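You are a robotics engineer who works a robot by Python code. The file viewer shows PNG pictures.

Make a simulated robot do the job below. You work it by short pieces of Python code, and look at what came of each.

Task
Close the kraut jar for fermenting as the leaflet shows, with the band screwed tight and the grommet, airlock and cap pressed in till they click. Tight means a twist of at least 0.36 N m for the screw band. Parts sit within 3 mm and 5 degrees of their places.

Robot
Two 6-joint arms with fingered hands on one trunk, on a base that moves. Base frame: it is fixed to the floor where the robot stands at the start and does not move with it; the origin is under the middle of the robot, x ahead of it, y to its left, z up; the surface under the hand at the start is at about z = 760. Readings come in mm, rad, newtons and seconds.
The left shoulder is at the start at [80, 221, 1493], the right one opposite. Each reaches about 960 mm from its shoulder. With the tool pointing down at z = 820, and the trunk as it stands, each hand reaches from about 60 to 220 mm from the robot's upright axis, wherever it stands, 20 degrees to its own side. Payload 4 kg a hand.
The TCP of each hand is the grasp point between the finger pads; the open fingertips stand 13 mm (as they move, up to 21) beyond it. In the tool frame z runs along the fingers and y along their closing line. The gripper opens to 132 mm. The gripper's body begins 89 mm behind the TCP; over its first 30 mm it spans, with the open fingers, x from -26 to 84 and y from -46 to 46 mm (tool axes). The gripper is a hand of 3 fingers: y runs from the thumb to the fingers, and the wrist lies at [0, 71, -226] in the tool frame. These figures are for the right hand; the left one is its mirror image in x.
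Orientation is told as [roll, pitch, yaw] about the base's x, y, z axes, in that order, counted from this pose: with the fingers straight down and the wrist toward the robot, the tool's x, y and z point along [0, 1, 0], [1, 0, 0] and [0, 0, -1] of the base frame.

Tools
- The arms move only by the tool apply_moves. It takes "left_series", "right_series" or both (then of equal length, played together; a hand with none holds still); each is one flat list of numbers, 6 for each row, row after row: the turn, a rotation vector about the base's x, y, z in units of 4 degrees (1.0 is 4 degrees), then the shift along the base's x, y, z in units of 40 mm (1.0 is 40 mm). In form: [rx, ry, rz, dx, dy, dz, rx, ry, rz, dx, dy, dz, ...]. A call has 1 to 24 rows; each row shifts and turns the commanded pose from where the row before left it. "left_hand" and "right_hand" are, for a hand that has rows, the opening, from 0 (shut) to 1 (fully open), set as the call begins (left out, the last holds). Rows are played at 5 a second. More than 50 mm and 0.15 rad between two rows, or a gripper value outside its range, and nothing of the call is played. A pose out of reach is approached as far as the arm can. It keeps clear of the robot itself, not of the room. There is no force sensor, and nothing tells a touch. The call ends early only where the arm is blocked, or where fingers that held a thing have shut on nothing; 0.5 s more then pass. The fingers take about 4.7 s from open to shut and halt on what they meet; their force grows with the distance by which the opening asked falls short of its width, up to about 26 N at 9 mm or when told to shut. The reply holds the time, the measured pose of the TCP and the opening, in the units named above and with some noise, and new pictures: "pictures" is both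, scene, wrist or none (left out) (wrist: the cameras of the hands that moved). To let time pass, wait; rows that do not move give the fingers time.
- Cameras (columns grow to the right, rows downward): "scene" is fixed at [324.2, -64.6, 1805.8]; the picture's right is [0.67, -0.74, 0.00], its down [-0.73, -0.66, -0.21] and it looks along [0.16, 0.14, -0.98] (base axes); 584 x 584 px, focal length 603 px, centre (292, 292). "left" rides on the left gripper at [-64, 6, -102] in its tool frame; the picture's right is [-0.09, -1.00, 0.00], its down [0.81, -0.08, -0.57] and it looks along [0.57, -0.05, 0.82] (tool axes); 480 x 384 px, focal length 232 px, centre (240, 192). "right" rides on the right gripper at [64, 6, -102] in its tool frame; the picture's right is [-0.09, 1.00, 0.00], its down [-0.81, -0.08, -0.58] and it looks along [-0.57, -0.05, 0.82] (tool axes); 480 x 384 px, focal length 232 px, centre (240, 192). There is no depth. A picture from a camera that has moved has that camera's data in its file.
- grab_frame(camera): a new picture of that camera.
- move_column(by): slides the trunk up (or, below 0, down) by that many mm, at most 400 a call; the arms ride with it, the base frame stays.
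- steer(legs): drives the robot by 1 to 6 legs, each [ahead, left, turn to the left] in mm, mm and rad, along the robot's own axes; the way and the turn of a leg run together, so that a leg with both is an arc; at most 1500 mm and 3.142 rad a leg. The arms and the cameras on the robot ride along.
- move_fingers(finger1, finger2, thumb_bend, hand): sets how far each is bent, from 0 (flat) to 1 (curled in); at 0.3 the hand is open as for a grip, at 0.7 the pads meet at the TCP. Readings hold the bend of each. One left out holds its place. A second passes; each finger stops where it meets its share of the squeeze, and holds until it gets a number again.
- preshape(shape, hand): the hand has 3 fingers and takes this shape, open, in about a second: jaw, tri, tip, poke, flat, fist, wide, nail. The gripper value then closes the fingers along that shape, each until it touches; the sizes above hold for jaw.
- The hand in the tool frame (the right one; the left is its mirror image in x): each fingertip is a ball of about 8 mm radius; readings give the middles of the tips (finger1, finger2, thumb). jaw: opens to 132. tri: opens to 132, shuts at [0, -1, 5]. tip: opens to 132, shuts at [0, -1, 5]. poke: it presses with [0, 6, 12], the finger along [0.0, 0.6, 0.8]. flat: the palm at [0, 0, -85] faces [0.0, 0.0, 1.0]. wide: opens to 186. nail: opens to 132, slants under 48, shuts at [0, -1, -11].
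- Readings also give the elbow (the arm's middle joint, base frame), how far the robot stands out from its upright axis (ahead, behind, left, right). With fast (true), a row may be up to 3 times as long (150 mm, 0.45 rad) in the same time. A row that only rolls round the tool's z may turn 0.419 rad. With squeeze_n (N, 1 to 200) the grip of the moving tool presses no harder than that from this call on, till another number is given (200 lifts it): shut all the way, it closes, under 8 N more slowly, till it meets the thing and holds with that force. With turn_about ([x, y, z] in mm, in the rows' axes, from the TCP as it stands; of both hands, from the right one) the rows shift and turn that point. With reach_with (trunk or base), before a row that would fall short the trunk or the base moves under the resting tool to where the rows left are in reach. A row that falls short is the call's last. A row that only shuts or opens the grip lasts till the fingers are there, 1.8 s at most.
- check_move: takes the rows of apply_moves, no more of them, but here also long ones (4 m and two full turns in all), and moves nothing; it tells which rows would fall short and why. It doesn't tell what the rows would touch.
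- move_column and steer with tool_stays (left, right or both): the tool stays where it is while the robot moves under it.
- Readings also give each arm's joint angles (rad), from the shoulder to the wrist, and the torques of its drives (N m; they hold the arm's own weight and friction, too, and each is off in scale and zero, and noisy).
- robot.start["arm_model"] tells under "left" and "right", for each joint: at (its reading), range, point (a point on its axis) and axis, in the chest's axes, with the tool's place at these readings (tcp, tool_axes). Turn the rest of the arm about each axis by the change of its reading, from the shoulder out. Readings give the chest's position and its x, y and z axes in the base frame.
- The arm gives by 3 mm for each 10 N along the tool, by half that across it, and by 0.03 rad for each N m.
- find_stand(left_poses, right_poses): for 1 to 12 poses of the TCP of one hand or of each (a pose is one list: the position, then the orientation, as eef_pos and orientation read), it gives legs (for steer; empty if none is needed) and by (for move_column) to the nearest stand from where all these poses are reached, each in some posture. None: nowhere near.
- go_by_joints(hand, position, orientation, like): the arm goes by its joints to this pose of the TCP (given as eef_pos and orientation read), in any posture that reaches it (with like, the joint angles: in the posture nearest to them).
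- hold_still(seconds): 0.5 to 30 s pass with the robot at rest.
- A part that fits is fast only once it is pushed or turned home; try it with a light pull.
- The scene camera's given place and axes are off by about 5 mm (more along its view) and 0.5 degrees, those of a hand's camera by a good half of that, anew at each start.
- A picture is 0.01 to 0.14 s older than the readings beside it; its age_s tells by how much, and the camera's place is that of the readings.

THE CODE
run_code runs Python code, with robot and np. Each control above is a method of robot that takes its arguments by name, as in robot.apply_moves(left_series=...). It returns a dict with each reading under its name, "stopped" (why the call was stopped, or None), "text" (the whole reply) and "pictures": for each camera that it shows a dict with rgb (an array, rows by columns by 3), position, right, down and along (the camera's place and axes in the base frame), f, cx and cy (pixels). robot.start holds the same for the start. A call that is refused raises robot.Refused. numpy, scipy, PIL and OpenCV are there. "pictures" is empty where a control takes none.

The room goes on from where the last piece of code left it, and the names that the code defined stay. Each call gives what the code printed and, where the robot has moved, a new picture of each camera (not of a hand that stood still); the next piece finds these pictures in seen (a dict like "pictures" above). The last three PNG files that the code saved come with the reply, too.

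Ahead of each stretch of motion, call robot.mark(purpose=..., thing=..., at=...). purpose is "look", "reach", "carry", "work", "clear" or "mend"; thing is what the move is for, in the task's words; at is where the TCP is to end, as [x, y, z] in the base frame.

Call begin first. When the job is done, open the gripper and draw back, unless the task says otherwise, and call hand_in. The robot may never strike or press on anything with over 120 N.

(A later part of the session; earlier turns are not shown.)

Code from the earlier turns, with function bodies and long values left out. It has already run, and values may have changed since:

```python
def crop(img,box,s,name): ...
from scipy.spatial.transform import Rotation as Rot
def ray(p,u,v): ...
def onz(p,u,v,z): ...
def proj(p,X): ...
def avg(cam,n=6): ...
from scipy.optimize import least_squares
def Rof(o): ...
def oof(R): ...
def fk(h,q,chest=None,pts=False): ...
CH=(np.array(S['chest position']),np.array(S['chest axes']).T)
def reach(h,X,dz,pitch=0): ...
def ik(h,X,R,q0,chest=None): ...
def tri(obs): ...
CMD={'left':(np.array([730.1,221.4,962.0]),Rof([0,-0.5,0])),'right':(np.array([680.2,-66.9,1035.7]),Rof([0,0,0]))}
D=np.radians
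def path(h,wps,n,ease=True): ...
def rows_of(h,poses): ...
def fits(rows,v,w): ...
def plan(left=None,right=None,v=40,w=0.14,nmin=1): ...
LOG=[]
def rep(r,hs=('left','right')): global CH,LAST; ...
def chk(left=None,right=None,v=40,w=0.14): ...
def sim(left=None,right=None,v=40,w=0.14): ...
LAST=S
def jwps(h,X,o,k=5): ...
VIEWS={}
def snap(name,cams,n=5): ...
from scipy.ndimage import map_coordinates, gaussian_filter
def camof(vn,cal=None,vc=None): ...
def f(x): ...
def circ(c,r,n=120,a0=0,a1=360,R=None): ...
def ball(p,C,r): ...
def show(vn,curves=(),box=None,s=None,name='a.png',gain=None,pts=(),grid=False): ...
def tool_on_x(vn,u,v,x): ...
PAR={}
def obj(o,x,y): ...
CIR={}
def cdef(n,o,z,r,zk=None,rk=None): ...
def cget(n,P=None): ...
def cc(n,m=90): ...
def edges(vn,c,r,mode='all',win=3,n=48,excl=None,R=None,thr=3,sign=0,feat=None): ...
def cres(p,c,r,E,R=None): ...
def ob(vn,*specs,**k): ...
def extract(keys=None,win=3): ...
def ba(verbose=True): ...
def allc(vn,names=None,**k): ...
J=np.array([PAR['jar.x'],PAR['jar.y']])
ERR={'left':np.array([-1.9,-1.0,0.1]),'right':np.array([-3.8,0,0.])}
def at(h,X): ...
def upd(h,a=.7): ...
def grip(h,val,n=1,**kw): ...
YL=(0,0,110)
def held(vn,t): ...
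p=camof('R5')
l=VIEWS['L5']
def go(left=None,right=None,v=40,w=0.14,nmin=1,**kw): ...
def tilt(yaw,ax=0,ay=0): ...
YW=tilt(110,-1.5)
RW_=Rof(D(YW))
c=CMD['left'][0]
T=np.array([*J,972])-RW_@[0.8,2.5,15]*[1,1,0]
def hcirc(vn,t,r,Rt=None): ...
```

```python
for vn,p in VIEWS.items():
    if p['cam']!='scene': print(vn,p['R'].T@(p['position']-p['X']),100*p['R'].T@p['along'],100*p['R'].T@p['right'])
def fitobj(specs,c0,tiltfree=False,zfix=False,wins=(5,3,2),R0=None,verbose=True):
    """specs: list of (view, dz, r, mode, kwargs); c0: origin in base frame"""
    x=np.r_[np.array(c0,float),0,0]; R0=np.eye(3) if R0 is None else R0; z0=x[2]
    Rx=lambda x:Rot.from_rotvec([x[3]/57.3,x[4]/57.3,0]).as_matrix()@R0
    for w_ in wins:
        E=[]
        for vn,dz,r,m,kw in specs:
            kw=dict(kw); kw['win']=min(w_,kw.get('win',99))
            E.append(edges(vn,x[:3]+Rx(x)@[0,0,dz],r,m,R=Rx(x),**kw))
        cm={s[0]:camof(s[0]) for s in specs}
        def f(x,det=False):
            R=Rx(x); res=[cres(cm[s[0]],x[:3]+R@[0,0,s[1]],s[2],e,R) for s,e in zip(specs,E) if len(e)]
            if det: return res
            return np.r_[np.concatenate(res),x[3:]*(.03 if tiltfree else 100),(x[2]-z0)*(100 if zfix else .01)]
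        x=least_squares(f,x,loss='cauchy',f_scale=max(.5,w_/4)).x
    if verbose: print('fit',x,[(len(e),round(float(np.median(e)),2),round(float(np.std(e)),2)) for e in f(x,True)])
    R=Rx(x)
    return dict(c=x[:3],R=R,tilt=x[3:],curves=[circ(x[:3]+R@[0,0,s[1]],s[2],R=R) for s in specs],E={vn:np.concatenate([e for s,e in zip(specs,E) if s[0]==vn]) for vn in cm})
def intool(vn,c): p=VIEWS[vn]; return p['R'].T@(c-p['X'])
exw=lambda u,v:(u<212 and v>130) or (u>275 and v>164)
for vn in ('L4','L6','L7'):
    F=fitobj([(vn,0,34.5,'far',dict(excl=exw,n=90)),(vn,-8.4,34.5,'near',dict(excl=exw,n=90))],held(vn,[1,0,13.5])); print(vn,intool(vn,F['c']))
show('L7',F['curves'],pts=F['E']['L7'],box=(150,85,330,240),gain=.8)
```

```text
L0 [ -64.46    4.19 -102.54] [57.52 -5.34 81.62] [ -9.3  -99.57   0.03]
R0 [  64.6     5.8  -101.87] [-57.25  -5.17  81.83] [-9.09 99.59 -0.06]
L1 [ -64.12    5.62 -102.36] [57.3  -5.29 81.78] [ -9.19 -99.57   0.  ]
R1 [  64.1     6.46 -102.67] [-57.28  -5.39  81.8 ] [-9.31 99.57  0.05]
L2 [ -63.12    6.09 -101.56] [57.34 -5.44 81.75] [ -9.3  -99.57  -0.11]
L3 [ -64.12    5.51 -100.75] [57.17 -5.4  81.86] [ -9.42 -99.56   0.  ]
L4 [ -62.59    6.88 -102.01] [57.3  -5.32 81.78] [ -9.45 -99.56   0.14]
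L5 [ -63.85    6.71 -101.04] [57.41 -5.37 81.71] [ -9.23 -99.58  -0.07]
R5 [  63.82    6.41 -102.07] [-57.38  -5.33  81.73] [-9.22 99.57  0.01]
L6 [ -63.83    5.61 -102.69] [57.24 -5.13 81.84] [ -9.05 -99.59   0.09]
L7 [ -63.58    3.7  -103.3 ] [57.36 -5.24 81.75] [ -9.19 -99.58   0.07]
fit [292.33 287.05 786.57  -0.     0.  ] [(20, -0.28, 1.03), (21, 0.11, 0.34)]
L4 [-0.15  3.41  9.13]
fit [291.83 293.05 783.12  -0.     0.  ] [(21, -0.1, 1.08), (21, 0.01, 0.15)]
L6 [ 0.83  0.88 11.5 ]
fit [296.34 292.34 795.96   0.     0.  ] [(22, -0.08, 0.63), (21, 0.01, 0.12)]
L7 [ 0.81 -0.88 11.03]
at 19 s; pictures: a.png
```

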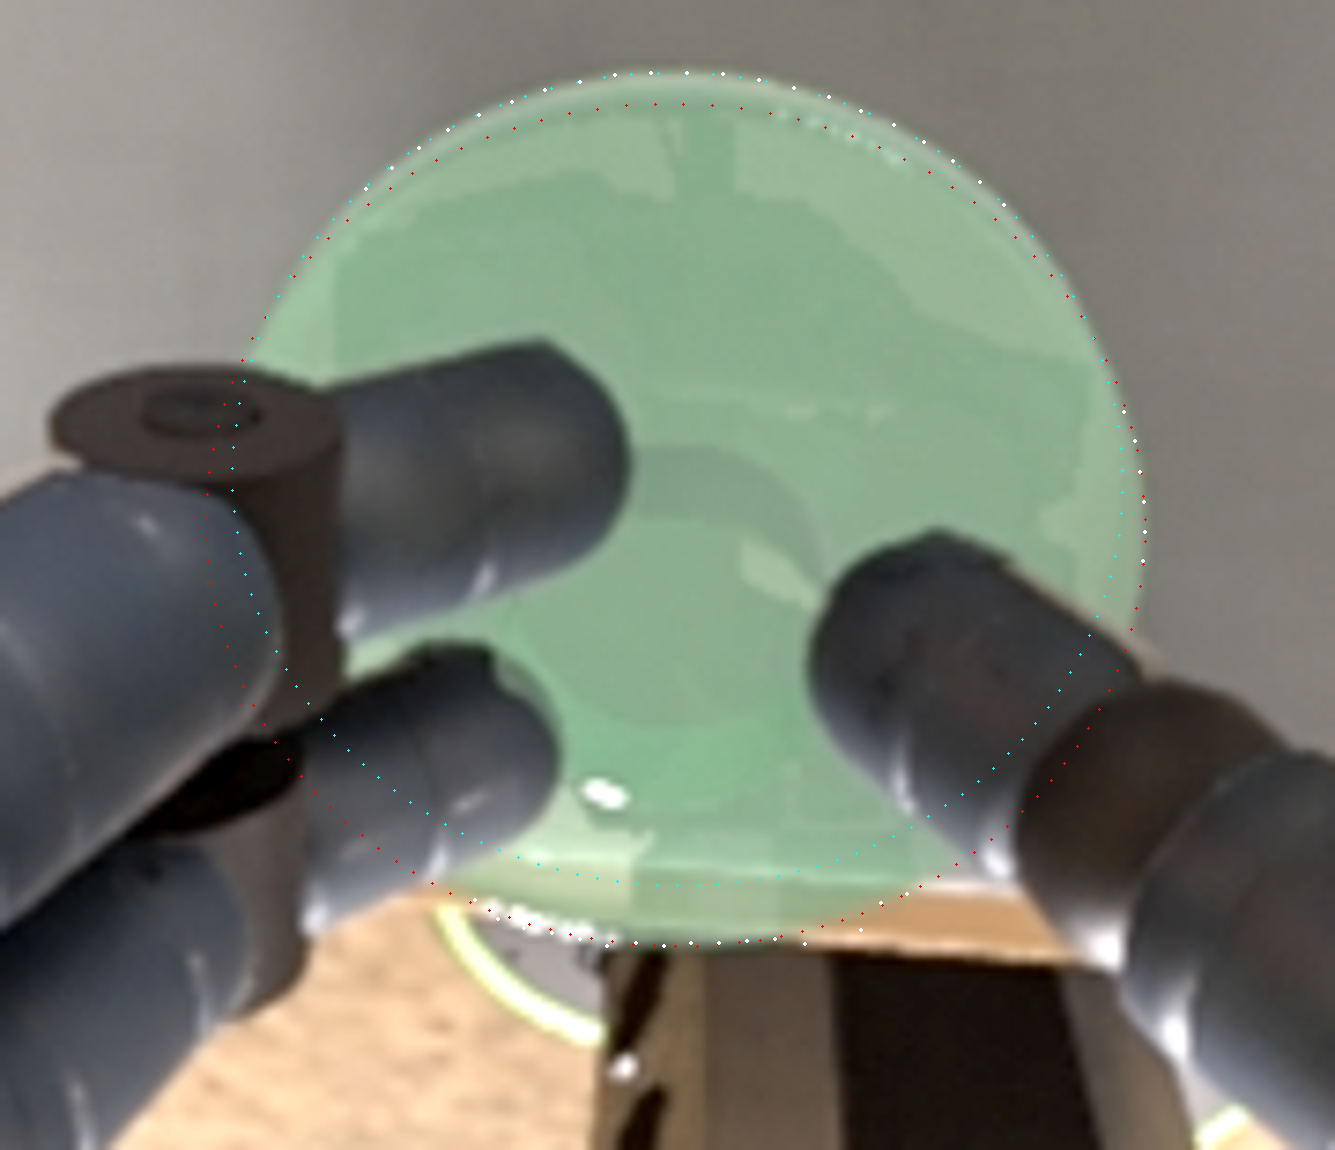

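```python
def mount(h):
    s=1 if h=='right' else -1
    al=np.array([-.5733*s,-.0532,.8176]); rt=np.array([-.0924,.9957*s,0]); al/=np.linalg.norm(al); rt-=al*(al@rt); rt/=np.linalg.norm(rt)
    return np.array([63.9*s,5.9,-102.0]),np.array([rt,np.cross(al,rt),al]).T
def pose_from(p,h):
    t,Mm=mount(h); M=np.array([p['right'],p['down'],p['along']]).T
    R=Rot.from_matrix(M@Mm.T).as_matrix(); return p['position']-R@t,R
def exact(h): return pose_from(robot.grab_frame(camera=h)['pictures'][h],h)
for vn,p in VIEWS.items():
    if p['cam']!='scene':
        X,R=pose_from(p,p['cam']); print(vn,X,X-p['X'],np.degrees(oof(R)),(X-p['cmd'][0]) if 'cmd' in p else ''); p['X'],p['R']=X,R
def snap(name,cams,n=5):
    out=[]
    for c in cams:
        p=avg(c,n); p['cam']=c; p['name']=name
        if c!='scene':
            p['X'],p['R']=pose_from(p,c); p['cmd']=CMD[c]; p['tips']=np.array(LAST[c+'_fingertips'])
        VIEWS[c[0].upper()+name]=p; out.append(p)
    return out
POSE={}
def rep(r,hs=('left','right')):
    global LAST,CH
    LAST=r; LOG.append(r)
    CH=(np.array(r['chest position']),np.array(r['chest axes']).T)
    print('t',r['time_s'],'stopped',r['stopped'],'chest',r['chest position'])
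    for h in hs:
        X,R=POSE[h]=exact(h)
        print(h,'pos',X,'err',X-CMD[h][0],'ori',np.degrees(oof(R)),'w',r[h+'_width'],'\n   tips',r[h+'_fingertips'],'\n   q',r[h+'_joint angles'],'tau',r[h+'_joint torques'])
def upd(h,a=1.): ERR[h]=(1-a)*ERR[h]+a*(exact(h)[0]-CMD[h][0])
def tipfit(vn,i,r0):
    p=camof(vn); C=p['X']+p['R']@p['tips'][i]; u=proj(p,C); rp=r0*p['f']/((C-p['position'])@p['along'])
    inward=1 if u[0]<240 else -1; g=p['rgb'].astype(float)
    for it in range(2):
        E=[]
        for a in D(np.linspace(-55,60,24)):
            nn=np.array([inward*np.cos(a),np.sin(a)]); ts=np.arange(rp-3.5,rp+3.5,.125); q=u+ts[:,None]*nn-.5
            pr=np.stack([map_coordinates(g[...,j],[q[:,1],q[:,0]],order=1) for j in range(3)],1)
            m=np.linalg.norm(gaussian_filter(pr,(4,0),order=(1,0),mode='nearest'),axis=1); E.append(u+ts[np.argmax(m)]*nn)
        E=np.array(E); u=least_squares(lambda x:np.linalg.norm(E-x,axis=1)-rp,u,loss='cauchy',f_scale=.5).x
    fr=least_squares(lambda x:np.linalg.norm(E-x[:2],axis=1)-x[2],[*u,rp],loss='cauchy',f_scale=.5).x
    return u,proj(p,C),fr[2]/rp*r0
for vn in ('L2','L3','L6'):
    for i in range(3): print(vn,i,tipfit(vn,i,[7.8,7.8,8.6][i]))
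```

```text
L0 [728.24 221.07 961.78] [-1.86 -0.33 -0.22] [  0.   -28.54   0.1 ] 
R0 [ 680.27  -66.1  1035.49] [ 0.07  0.8  -0.21] [0.01 0.02 0.09] 
L1 [562.42 264.56 993.24] [ 0.32 -0.14  0.34] [  0.21   0.05 109.92] [-2.58 -0.44  3.24]
R1 [496.15 -62.54 940.54] [-0.05 -0.54  0.64] [  -0.14   -0.15 -124.94] [-3.85 -0.54  0.54]
L2 [293.34 287.57 849.68] [-0.76 -0.23 -0.42] [  0.24   0.12 109.99] [-2.66 -1.43 -0.32]
L3 [291.44 282.29 794.53] [ 0.54 -0.31 -1.37] [  0.13  -0.07 110.05] [-2.91 -2.1  -1.17]
L4 [291.86 284.3  795.69] [-1.54  0.5  -0.01] [  0.27  -0.14 110.07] [-3.58 -0.65  0.06]
L5 [299.81 272.55 877.21] [-0.39  0.65 -0.89] [  0.11  -0.13 110.  ] [-151.85  168.92  -94.68]
R5 [495.1  -63.13 941.02] [-0.4  -0.33  0.12] [  -0.21   -0.16 -124.9 ] [-4.9  -1.13  1.02]
L6 [293.07 292.25 795.21] [ 0.07 -0.05  0.61] [ -0.01  -1.2  109.9 ] [0.15 0.47 2.37]
L7 [297.3  291.08 808.27] [ 0.4  -2.12  1.27] [  0.08  -1.41 110.04] [ 1.37 -0.69 -0.57]
L2 0 (array([171.71, 143.83]), array([171.44, 144.33]), np.float64(7.811654842585978))
L2 1 (array([174.88, 183.45]), array([174.92, 184.89]), np.float64(7.620587766516729))
L2 2 (array([312.23, 176.68]), array([312.73, 177.47]), np.float64(8.715913928162376))
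L3 0 (array([188.77, 145.03]), array([190.13, 144.97]), np.float64(7.675137209212136))
L3 1 (array([189.75, 184.58]), array([191.34, 184.76]), np.float64(7.587591083972151))
L3 2 (array([297.25, 175.18]), array([296.46, 175.06]), np.float64(8.510154337229267))
L6 0 (array([192.57, 145.04]), array([192.87, 145.23]), np.float64(7.806550546002705))
L6 1 (array([193.57, 184.68]), array([194.19, 185.36]), np.float64(7.474174526613725))
L6 2 (array([292.8 , 175.24]), array([293.94, 175.73]), np.float64(8.733029128959352))
at 19 s; pictures: none, as the robot has not moved
```

```python
TIPOBS=[(vn,i,*tipfit(vn,i,[7.7,7.6,8.65][i])[0]) for vn in ('L2','L3','L6') for i in range(3)]
ba()
J=np.array([PAR['jar.x'],PAR['jar.y']])
vn='L7';F=fitobj([(vn,0,34.5,'far',dict(excl=exw,n=90)),(vn,-8.4,34.5,'near',dict(excl=exw,n=90))],held(vn,[1,1,13.5])); tw=intool(vn,F['c']);print(tw)
ERR['left']=np.array([1.,0,0])
T=np.array([*J,960])-RW_@tw
c=CMD['left'][0]
r=go(left=[(c+[8,-4,50],YW),((340,245,935),YW),((390,180,980),YW),(at('left',T),YW)],v=22)
S8,L8,R8=snap('8',['scene','left','right'])
jr=[circ([*J,938.5],41,150),circ([*J,938.5],37.2,150)]
vn='L8';F=fitobj([(vn,0,34.5,'far',dict(excl=exw,n=90)),(vn,-8.4,34.5,'near',dict(excl=exw,n=90))],held(vn,tw),wins=(3,2)); print(intool(vn,F['c']))
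show('L8',jr+F['curves'],box=(140,65,340,235),gain=.8,grid=True)
show('R8',jr+F['curves'],box=(90,270,220,384),gain=.8,grid=True,name='b.png')
```

```text
scene [ 1.68  0.82 -1.18 -3.15  2.07  0.51]
left [-1.69  2.27  2.72 -0.17  0.36  2.83]
right [ 0.98  1.79  3.    1.1  -8.08 -2.28]
{'L1': [0.0, 0.1, 0.2, -0.5, 0.2, 0.5], 'L2': [0.1, -0.1, -0.1, 0.6, 0.5, 0.1], 'L3': [-0.2, 0.1, 0.1, -0.5, -0.9, -0.3], 'L5': [0.0, -0.1, 0.1, 0.3, 0.1, 0.1], 'R0': [0.1, 0.1, -0.0, -0.8, -0.7, -0.6], 'R1': [-0.2, 0.1, -0.1, 0.5, -1.1, 0.1]}
air.x=625.1(0.4), air.y=17.6(0.5), airT.r=16.9(0.2), airT.z=856.7(0.9), band.x=587.8(0.4), band.y=185.5(0.4), bandI.r=34.4(0.1), bandT.r=45.0(0.1), bandT.z=791.3(0.9), bossT.r=14.0(0.1), bossT.z=789.7(1.2), cap.x=460.0(0.5), cap.y=208.1(0.4), capT.r=21.1(0.2), capT.z=782.5(1.0), flo.x=406.4(0.6), flo.y=1.9(0.5), floT.r=11.5(0.1), floT.z=806.2(1.0), gask.x=499.4(0.5), gask.y=381.4(0.6), gaskI.r=32.6(0.2), gaskT.r=41.2(0.2), gaskT.z=778.7(1.3), grom.x=507.4(0.4), grom.y=263.9(0.4), gromH.r=4.8(0.1), gromT.r=11.8(0.3), gromT.z=786.6(1.0), jar.x=447.6(0.6), jar.y=104.2(0.6), jarT.r=41.2(0.4), jarT.z=938.6(0.8), knobB.z=782.7(0.8), knobT.r=11.8(0.1), knobT.z=794.0(0.8), lid.x=484.7(0.5), lid.y=-64.2(0.5), lidH.r=7.5(0.2), lidT.r=41.2(0.1), lidT.z=779.7(1.1), mat=774.2(1.1), mc.x=412.9(1.3), mc.y=-155.3(1.0), mc.z=769.6(2.5), mc2.x=227.2(1.6), mc2.y=349.6(1.3), mc2.z=765.6(2.6), w2.x=289.6(0.7), w2.y=292.2(0.6), wt.x=291.8(0.5), wt.y=284.8(0.4), wtB.z=773.1(1.0), wtT.r=34.5(0.2), wtT.z=781.5(1.0)
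S1/gaskB n19 -0.58/0.28; S0/capB n10 -0.55/0.48; L1/wtT n21 -0.14/0.74; L1/jarT n22 0.08/0.74; L1/knobB n15 0.25/0.66; L2/wtT n30 0.01/0.50; L2/knobT n47 0.08/0.70; R1/floB n19 -0.18/0.51; R1/jarT n11 -0.48/0.77; L3/wtT n11 0.16/0.66; L3/knobT n40 0.02/0.59; L3/knobB n47 -0.10/0.55; L5/knobT2 n29 0.42/0.80; L5/knobB2 n45 -0.01/0.65; L2/tip0 n2 -0.43/0.02; L3/tip2 n2 -0.97/0.69; L6/tip2 n2 0.47/0.44; mir/-22 n2 -0.16/0.50; mir/-12 n2 -0.14/0.63
fit [296.16 292.15 796.04   0.     0.  ] [(22, -0.05, 0.64), (21, 0.01, 0.12)]
[ 0.68  1.1  12.27]
t 24.3 stopped None chest [2.1, 0.9, 1492.4]
left pos [449.43 104.17 972.04] err [ 1.71  1.11 -0.19] ori [  0.05  -1.53 109.97] w 14.6 
   tips [[-11.6, 12.8, 5.6], [12.2, 15.1, 4.7], [-0.1, -16.9, 4.0]] 
   q [-0.159, -0.058, 0.0, 1.984, 0.576, -1.56, 2.183] tau [1.53, 2.72, -1.04, 5.56, 0.35, -0.23, -0.04]
fit [448.12 105.4  959.08   0.     0.  ] [(22, -0.12, 0.84), (20, 0.03, 0.54)]
[ 0.8   1.26 13.  ]
at 24 s; pictures: scene, left, a.png, b.png
```

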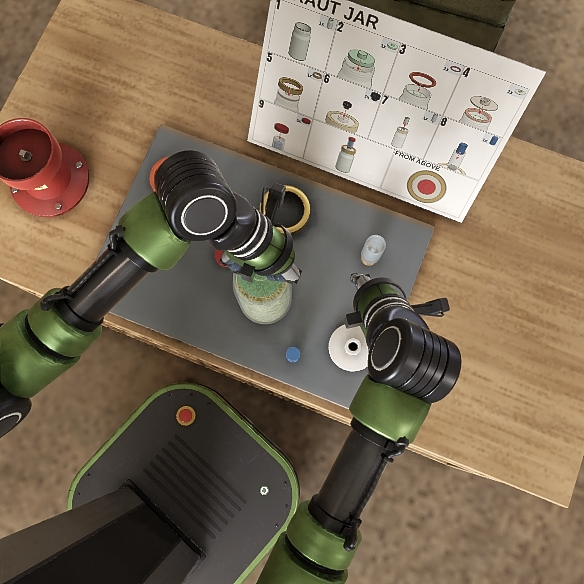

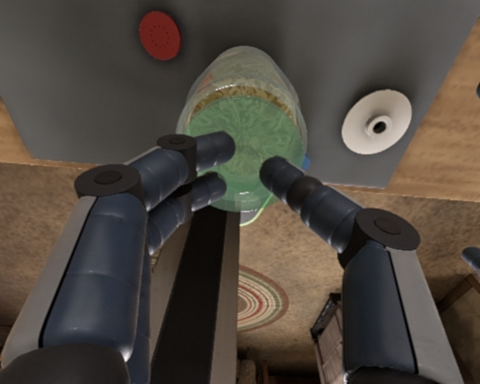

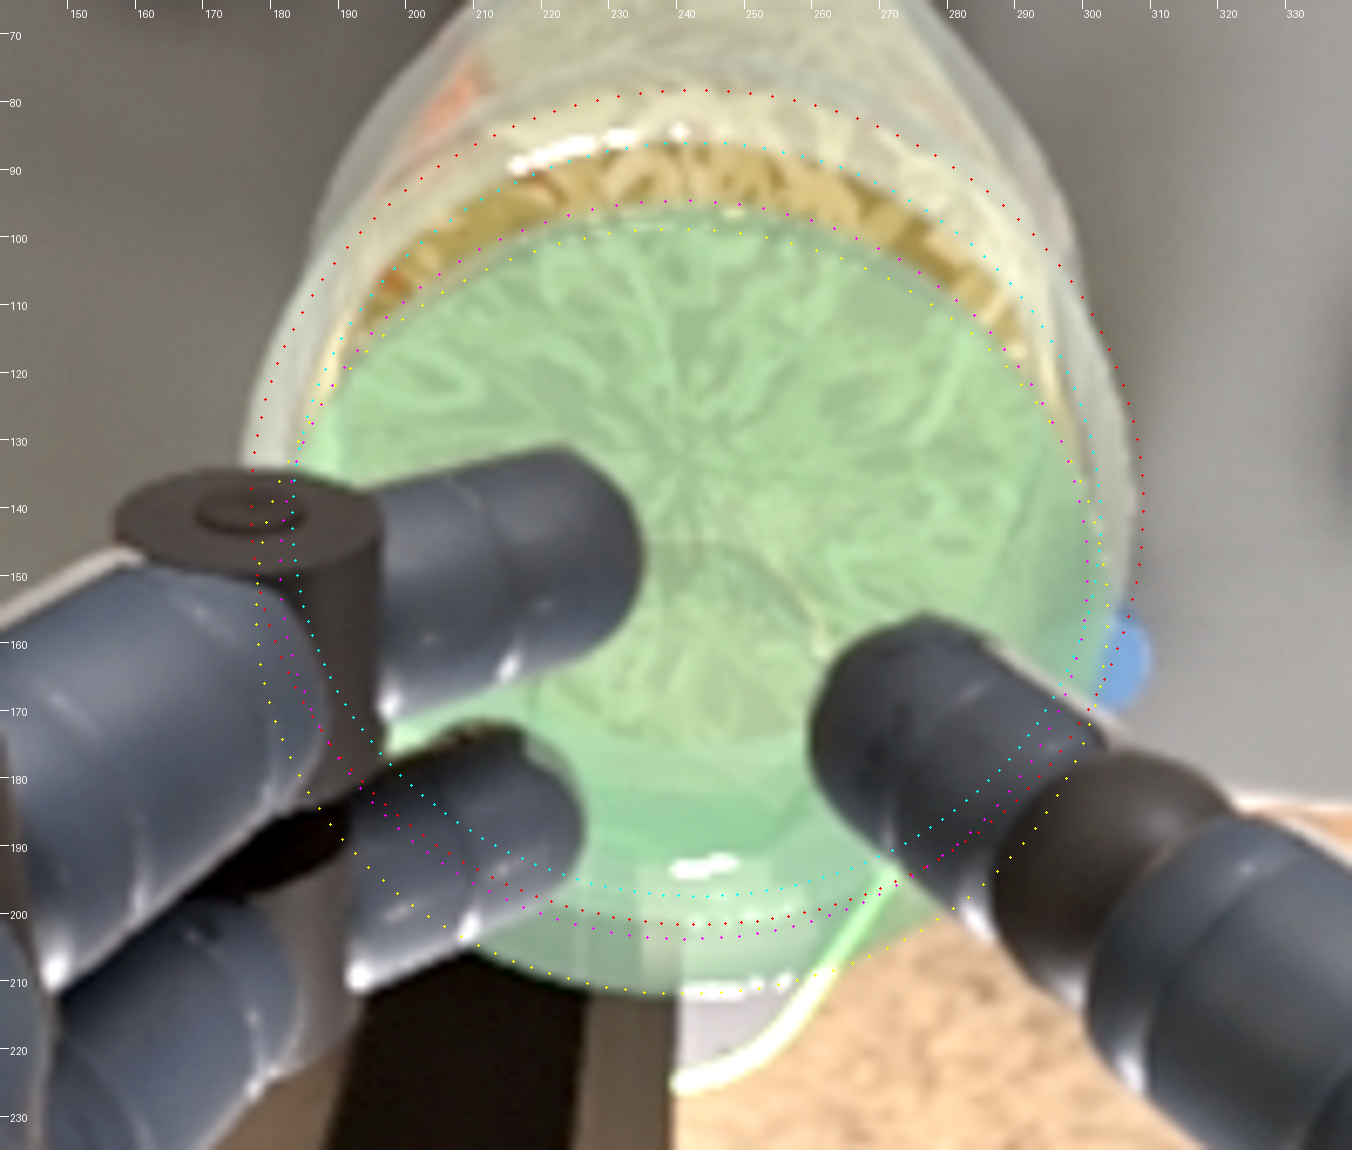

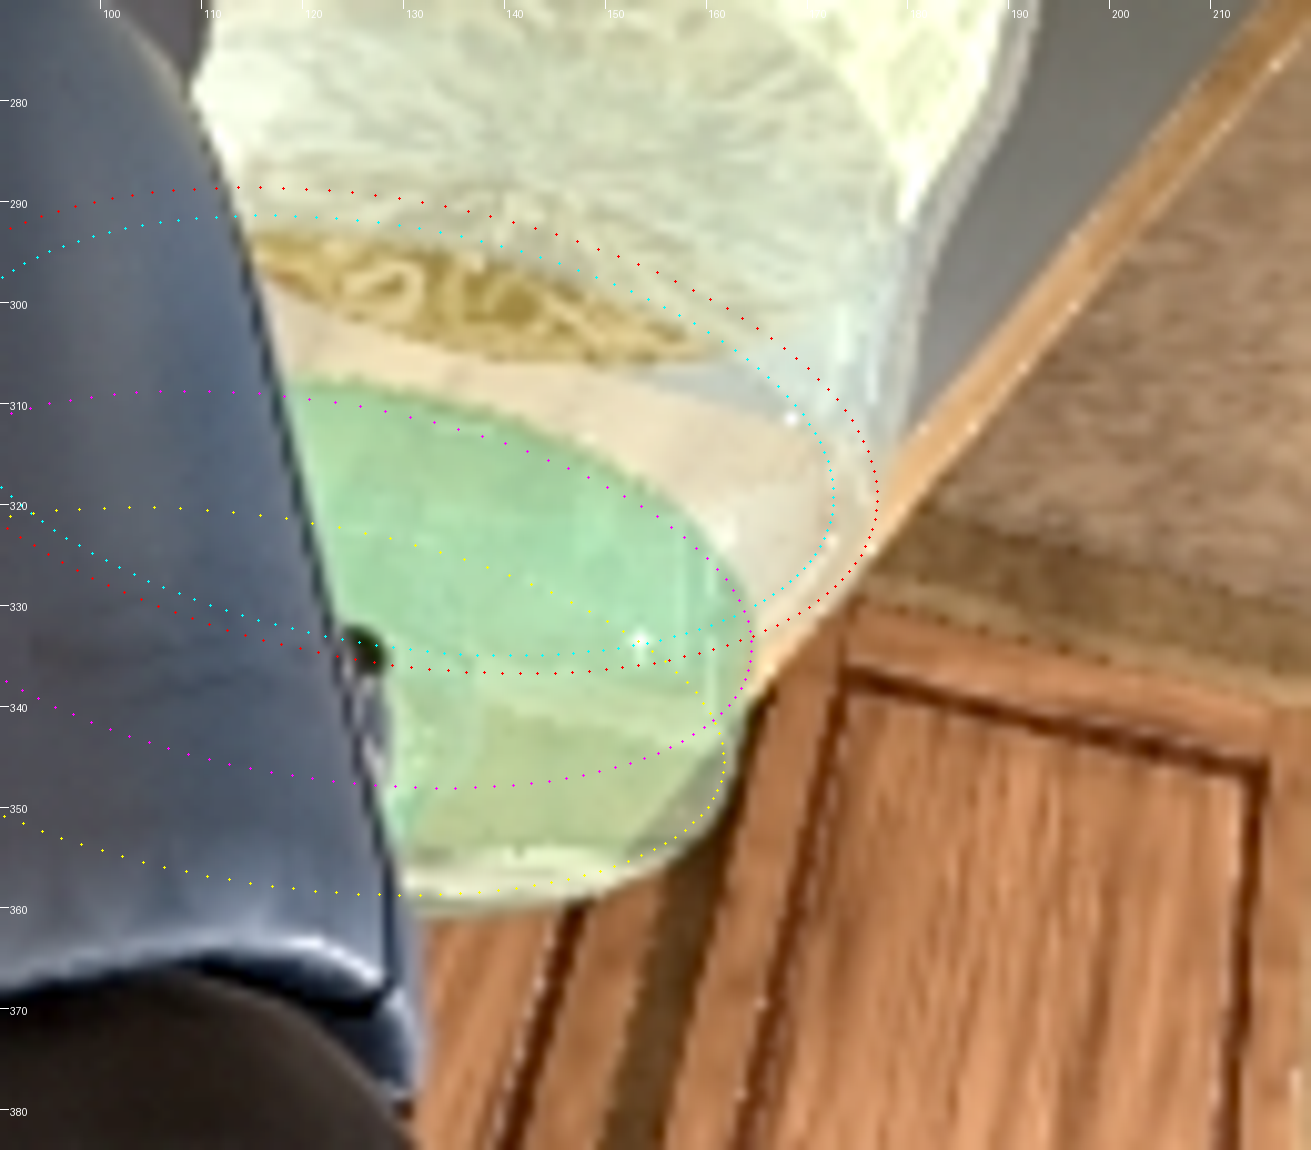

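```python
upd('left',.8)
J=np.array([447.5,104.9])
T=np.array([*J,919.3])-RW_@[0.8,1.25,13]
r=go(left=[(at('left',T+[0,0,28]),YW),(at('left',T),YW)],v=8)
L9,R9=snap('9',['left','right'])
jr=[circ([*J,938.5],41,150),circ([*J,938.5],37.2,150)]
cs=jr+[circ([*J,919],34.5),circ([*J,909],34.5),circ([*J,931.5],11.8)]
show('L9',cs,box=(140,65,340,255),gain=.8,grid=True)
show('R9',cs,box=(90,250,220,364),gain=.8,grid=True,name='b.png')
```

```text
t 26.0 stopped None chest [1.7, 1.0, 1492.5]
left pos [447.95 104.16 934.17] err [0.72 1.37 1.75] ori [  0.08  -1.37 110.09] w 14.8 
   tips [[-11.6, 12.8, 5.6], [12.3, 16.3, 4.6], [-0.1, -16.9, 4.0]] 
   q [-0.161, -0.08, 0.0, 1.895, 0.581, -1.464, 2.122] tau [0.43, 0.26, -1.04, 4.05, 0.48, -0.2, 0.18]
at 26 s; pictures: scene, left, a.png, b.png
```

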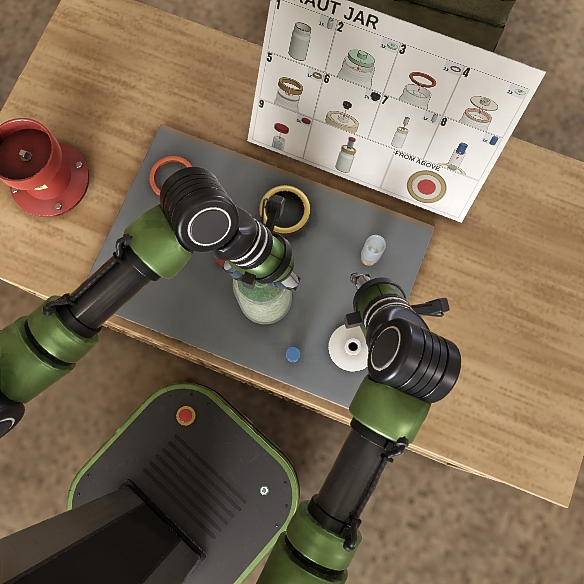

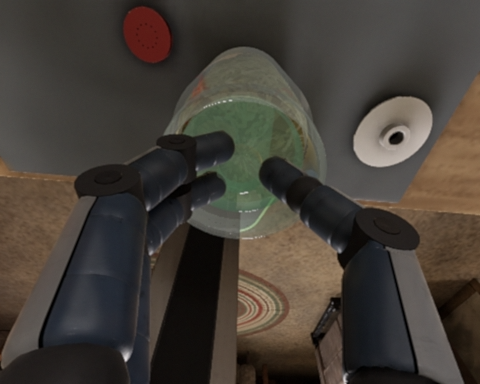

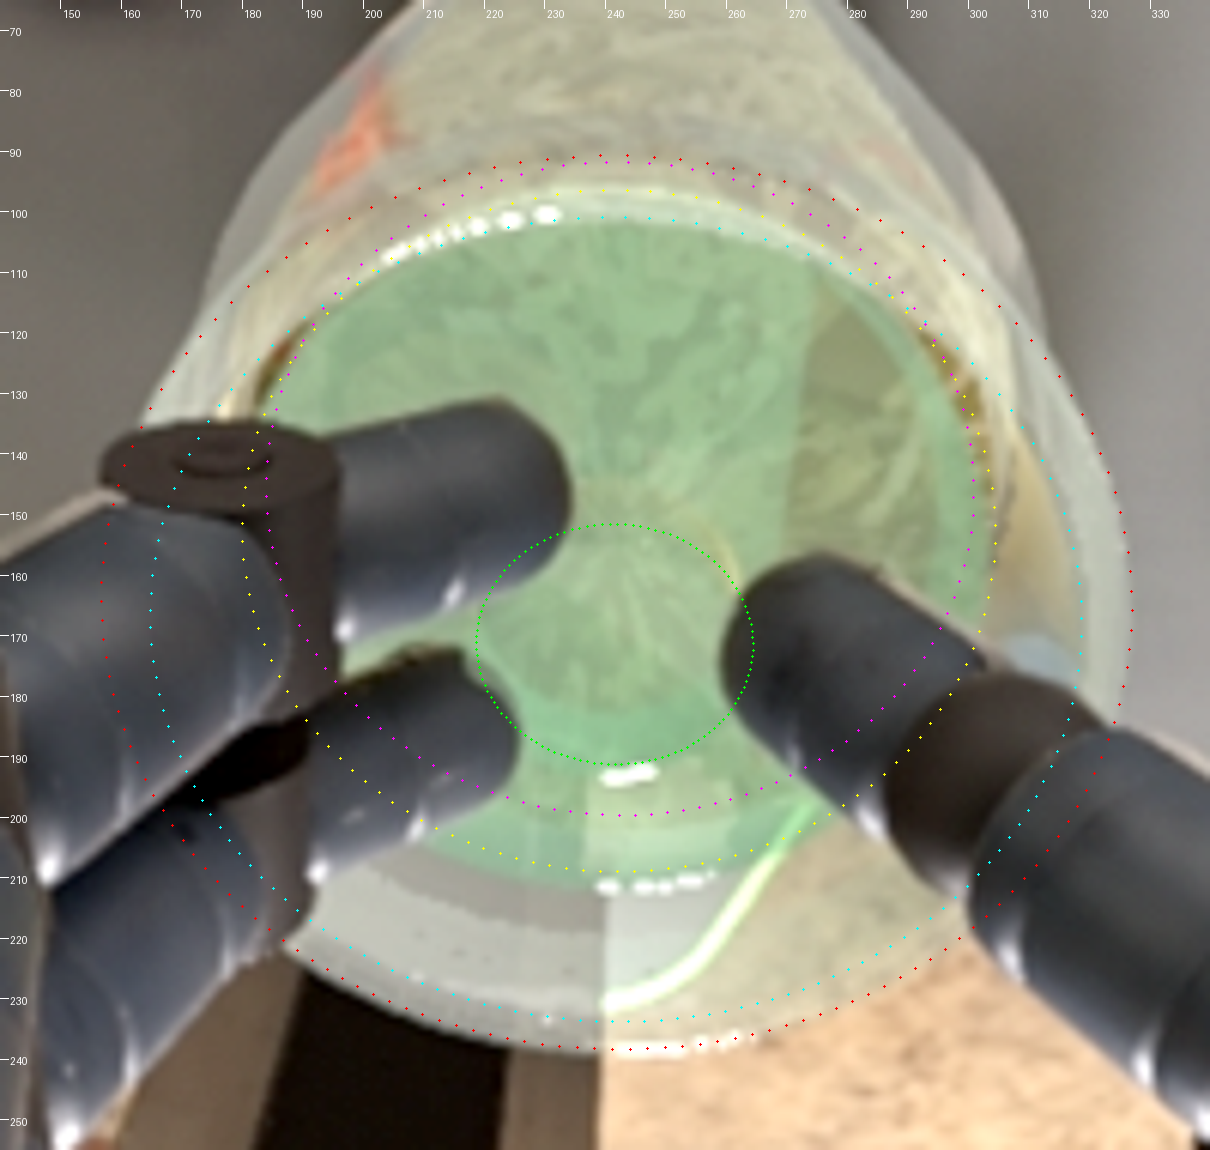

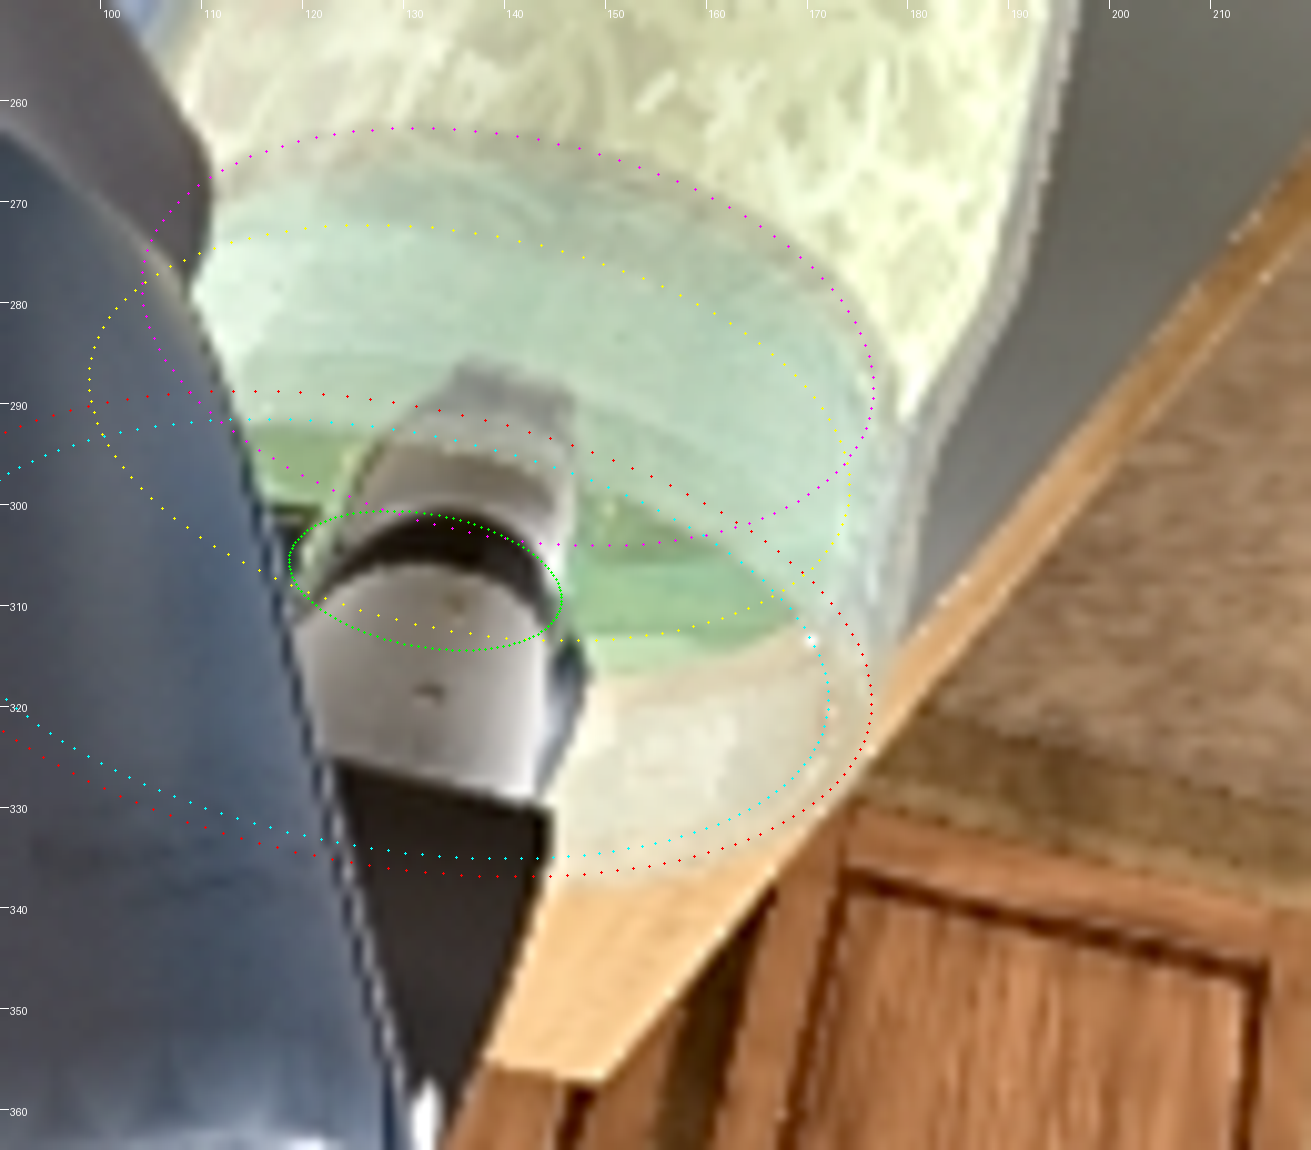

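```python
c=CMD['left'][0]
r=go(left=[(c+[0.3,-0.3,-2.5],YW)],nmin=1)
robot.mark(purpose='clear',thing='glass weight',at=[448,104,975])
r=grip('left',0.185)
c=CMD['left'][0]
r=go(left=[(c+[0,0,45],YL)],v=16)
S10,L10,R10=snap('10',['scene','left','right'])
show('L10',cs,box=(140,50,340,230),gain=.8,grid=True)
show('R10',cs,box=(90,250,220,364),gain=.8,grid=True,name='b.png')
```

```text
t 26.5 stopped None chest [1.9, 0.5, 1492.6]
left pos [448.3  104.19 933.35] err [0.78 1.7  3.44] ori [ -0.13  -1.15 110.01] w 14.6 
   tips [[-12.5, 13.2, 6.0], [12.3, 16.3, 4.6], [-0.3, -16.4, 3.9]] 
   q [-0.159, -0.082, 0.0, 1.894, 0.583, -1.459, 2.117] tau [0.64, -1.07, -0.37, 2.2, 0.06, -0.47, 0.13]
t 27.9 stopped None chest [2.7, -0.3, 1492.0]
left pos [449.94 103.79 932.06] err [2.41 1.3  2.15] ori [ -0.02  -1.43 110.01] w 24.8 
   tips [[-11.7, 16.1, 4.0], [11.6, 18.8, 4.4], [0.6, -19.4, 2.6]] 
   q [-0.164, -0.079, 0.0, 1.892, 0.578, -1.461, 2.122] tau [1.81, -1.06, -0.58, 3.42, -0.32, -0.42, -0.05]
t 29.0 stopped None chest [2.6, 0.2, 1492.4]
left pos [450.35 104.12 975.53] err [2.83 1.62 0.61] ori [ -0.17   0.18 110.18] w 24.7 
   tips [[-11.9, 19.7, 4.9], [12.0, 20.9, 5.2], [-0.2, -21.6, 4.0]] 
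   q [-0.147, -0.066, 0.0, 2.0, 0.602, -1.553, 2.175] tau [1.15, 2.56, -0.93, 4.74, 0.42, -0.21, 0.14]
at 29 s; pictures: scene, left, a.png, b.png
```

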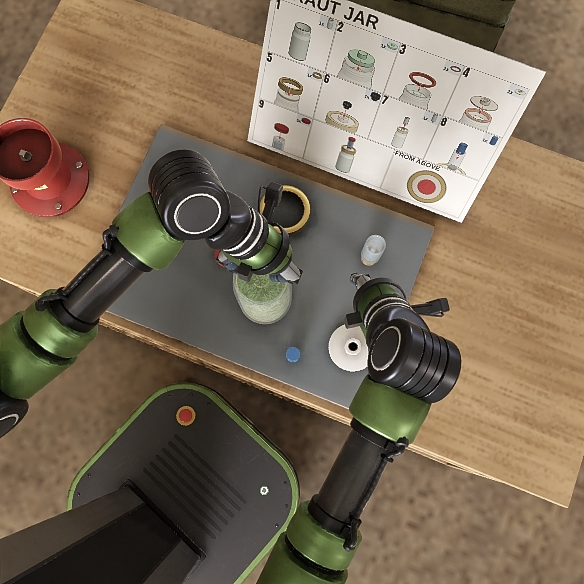

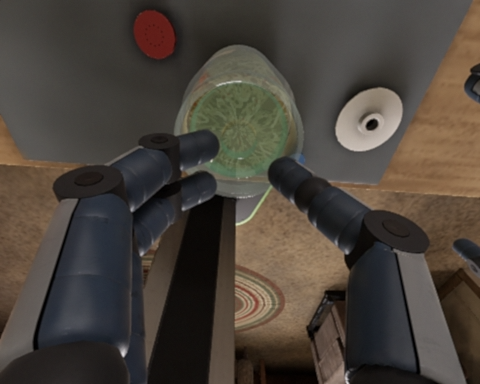

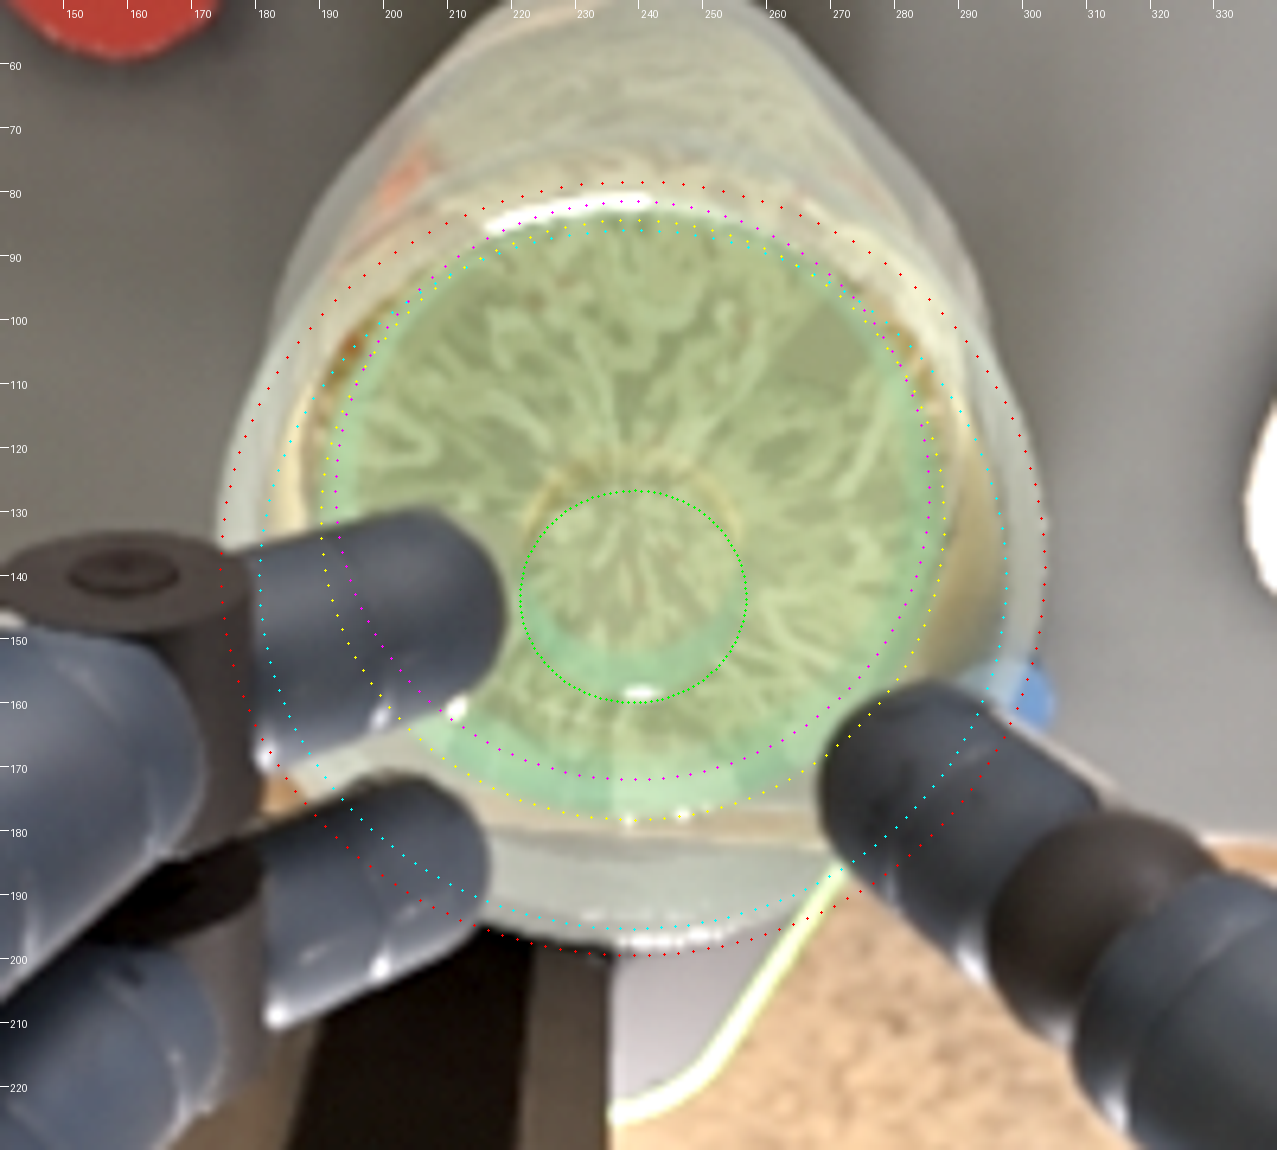

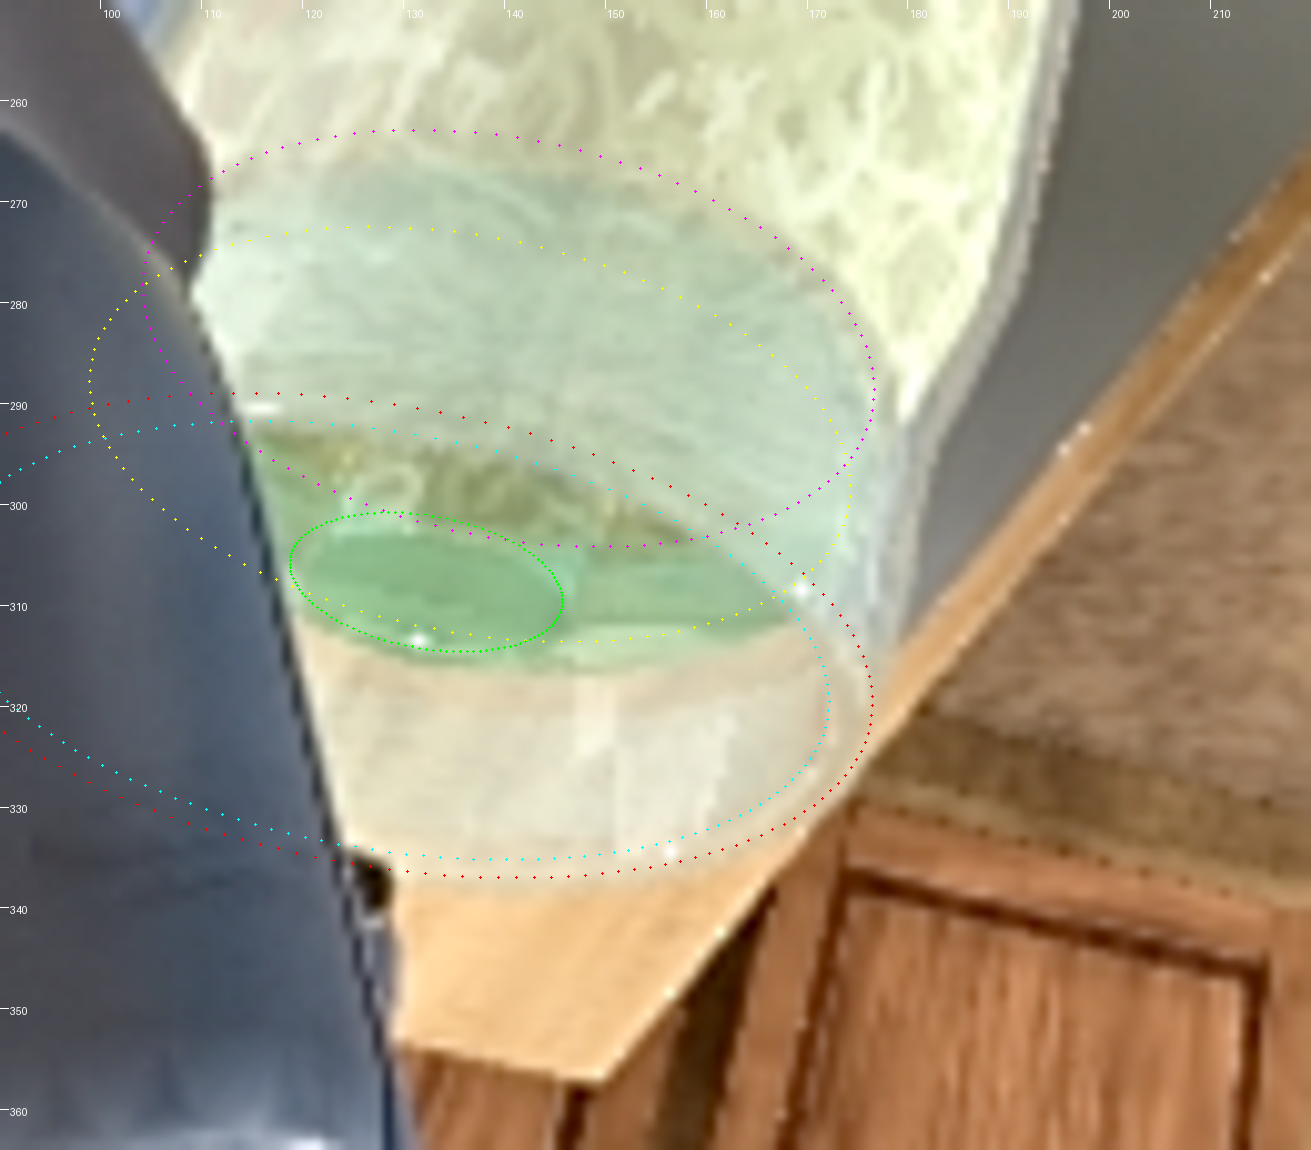

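```python
ERR['left']=np.array([2.,1,0])
robot.mark(purpose='reach',thing='gasket',at=[499.6,381,783])
r=go(left=[((475,220,965),YL),((497,355,880),YL),(at('left',(499.6,381,825)),YL)],v=38,left_hand=0.74)
S11,L11=snap('11',['scene','left'])
show('L11',[cc(n) for n in ('gaskT','gaskI')],box=(150,60,340,220),gain=.7,grid=True)
show('S1',box=(395,55,510,135),name='b.png')
```

```text
t 32.5 stopped None chest [2.7, 1.7, 1492.4]
left pos [497.11 383.15 824.72] err [-0.49  3.15 -0.28] ori [  0.     0.14 110.11] w 97.6 
   tips [[-11.9, 55.4, 6.2], [12.0, 56.8, 6.5], [0.0, -57.9, 4.4]] 
   q [0.529, 0.216, 0.0, 1.222, 0.688, -1.581, 1.347] tau [0.98, 5.88, -0.83, 3.82, 0.42, -0.37, 0.16]
at 32 s; pictures: scene, left, a.png, b.png
```

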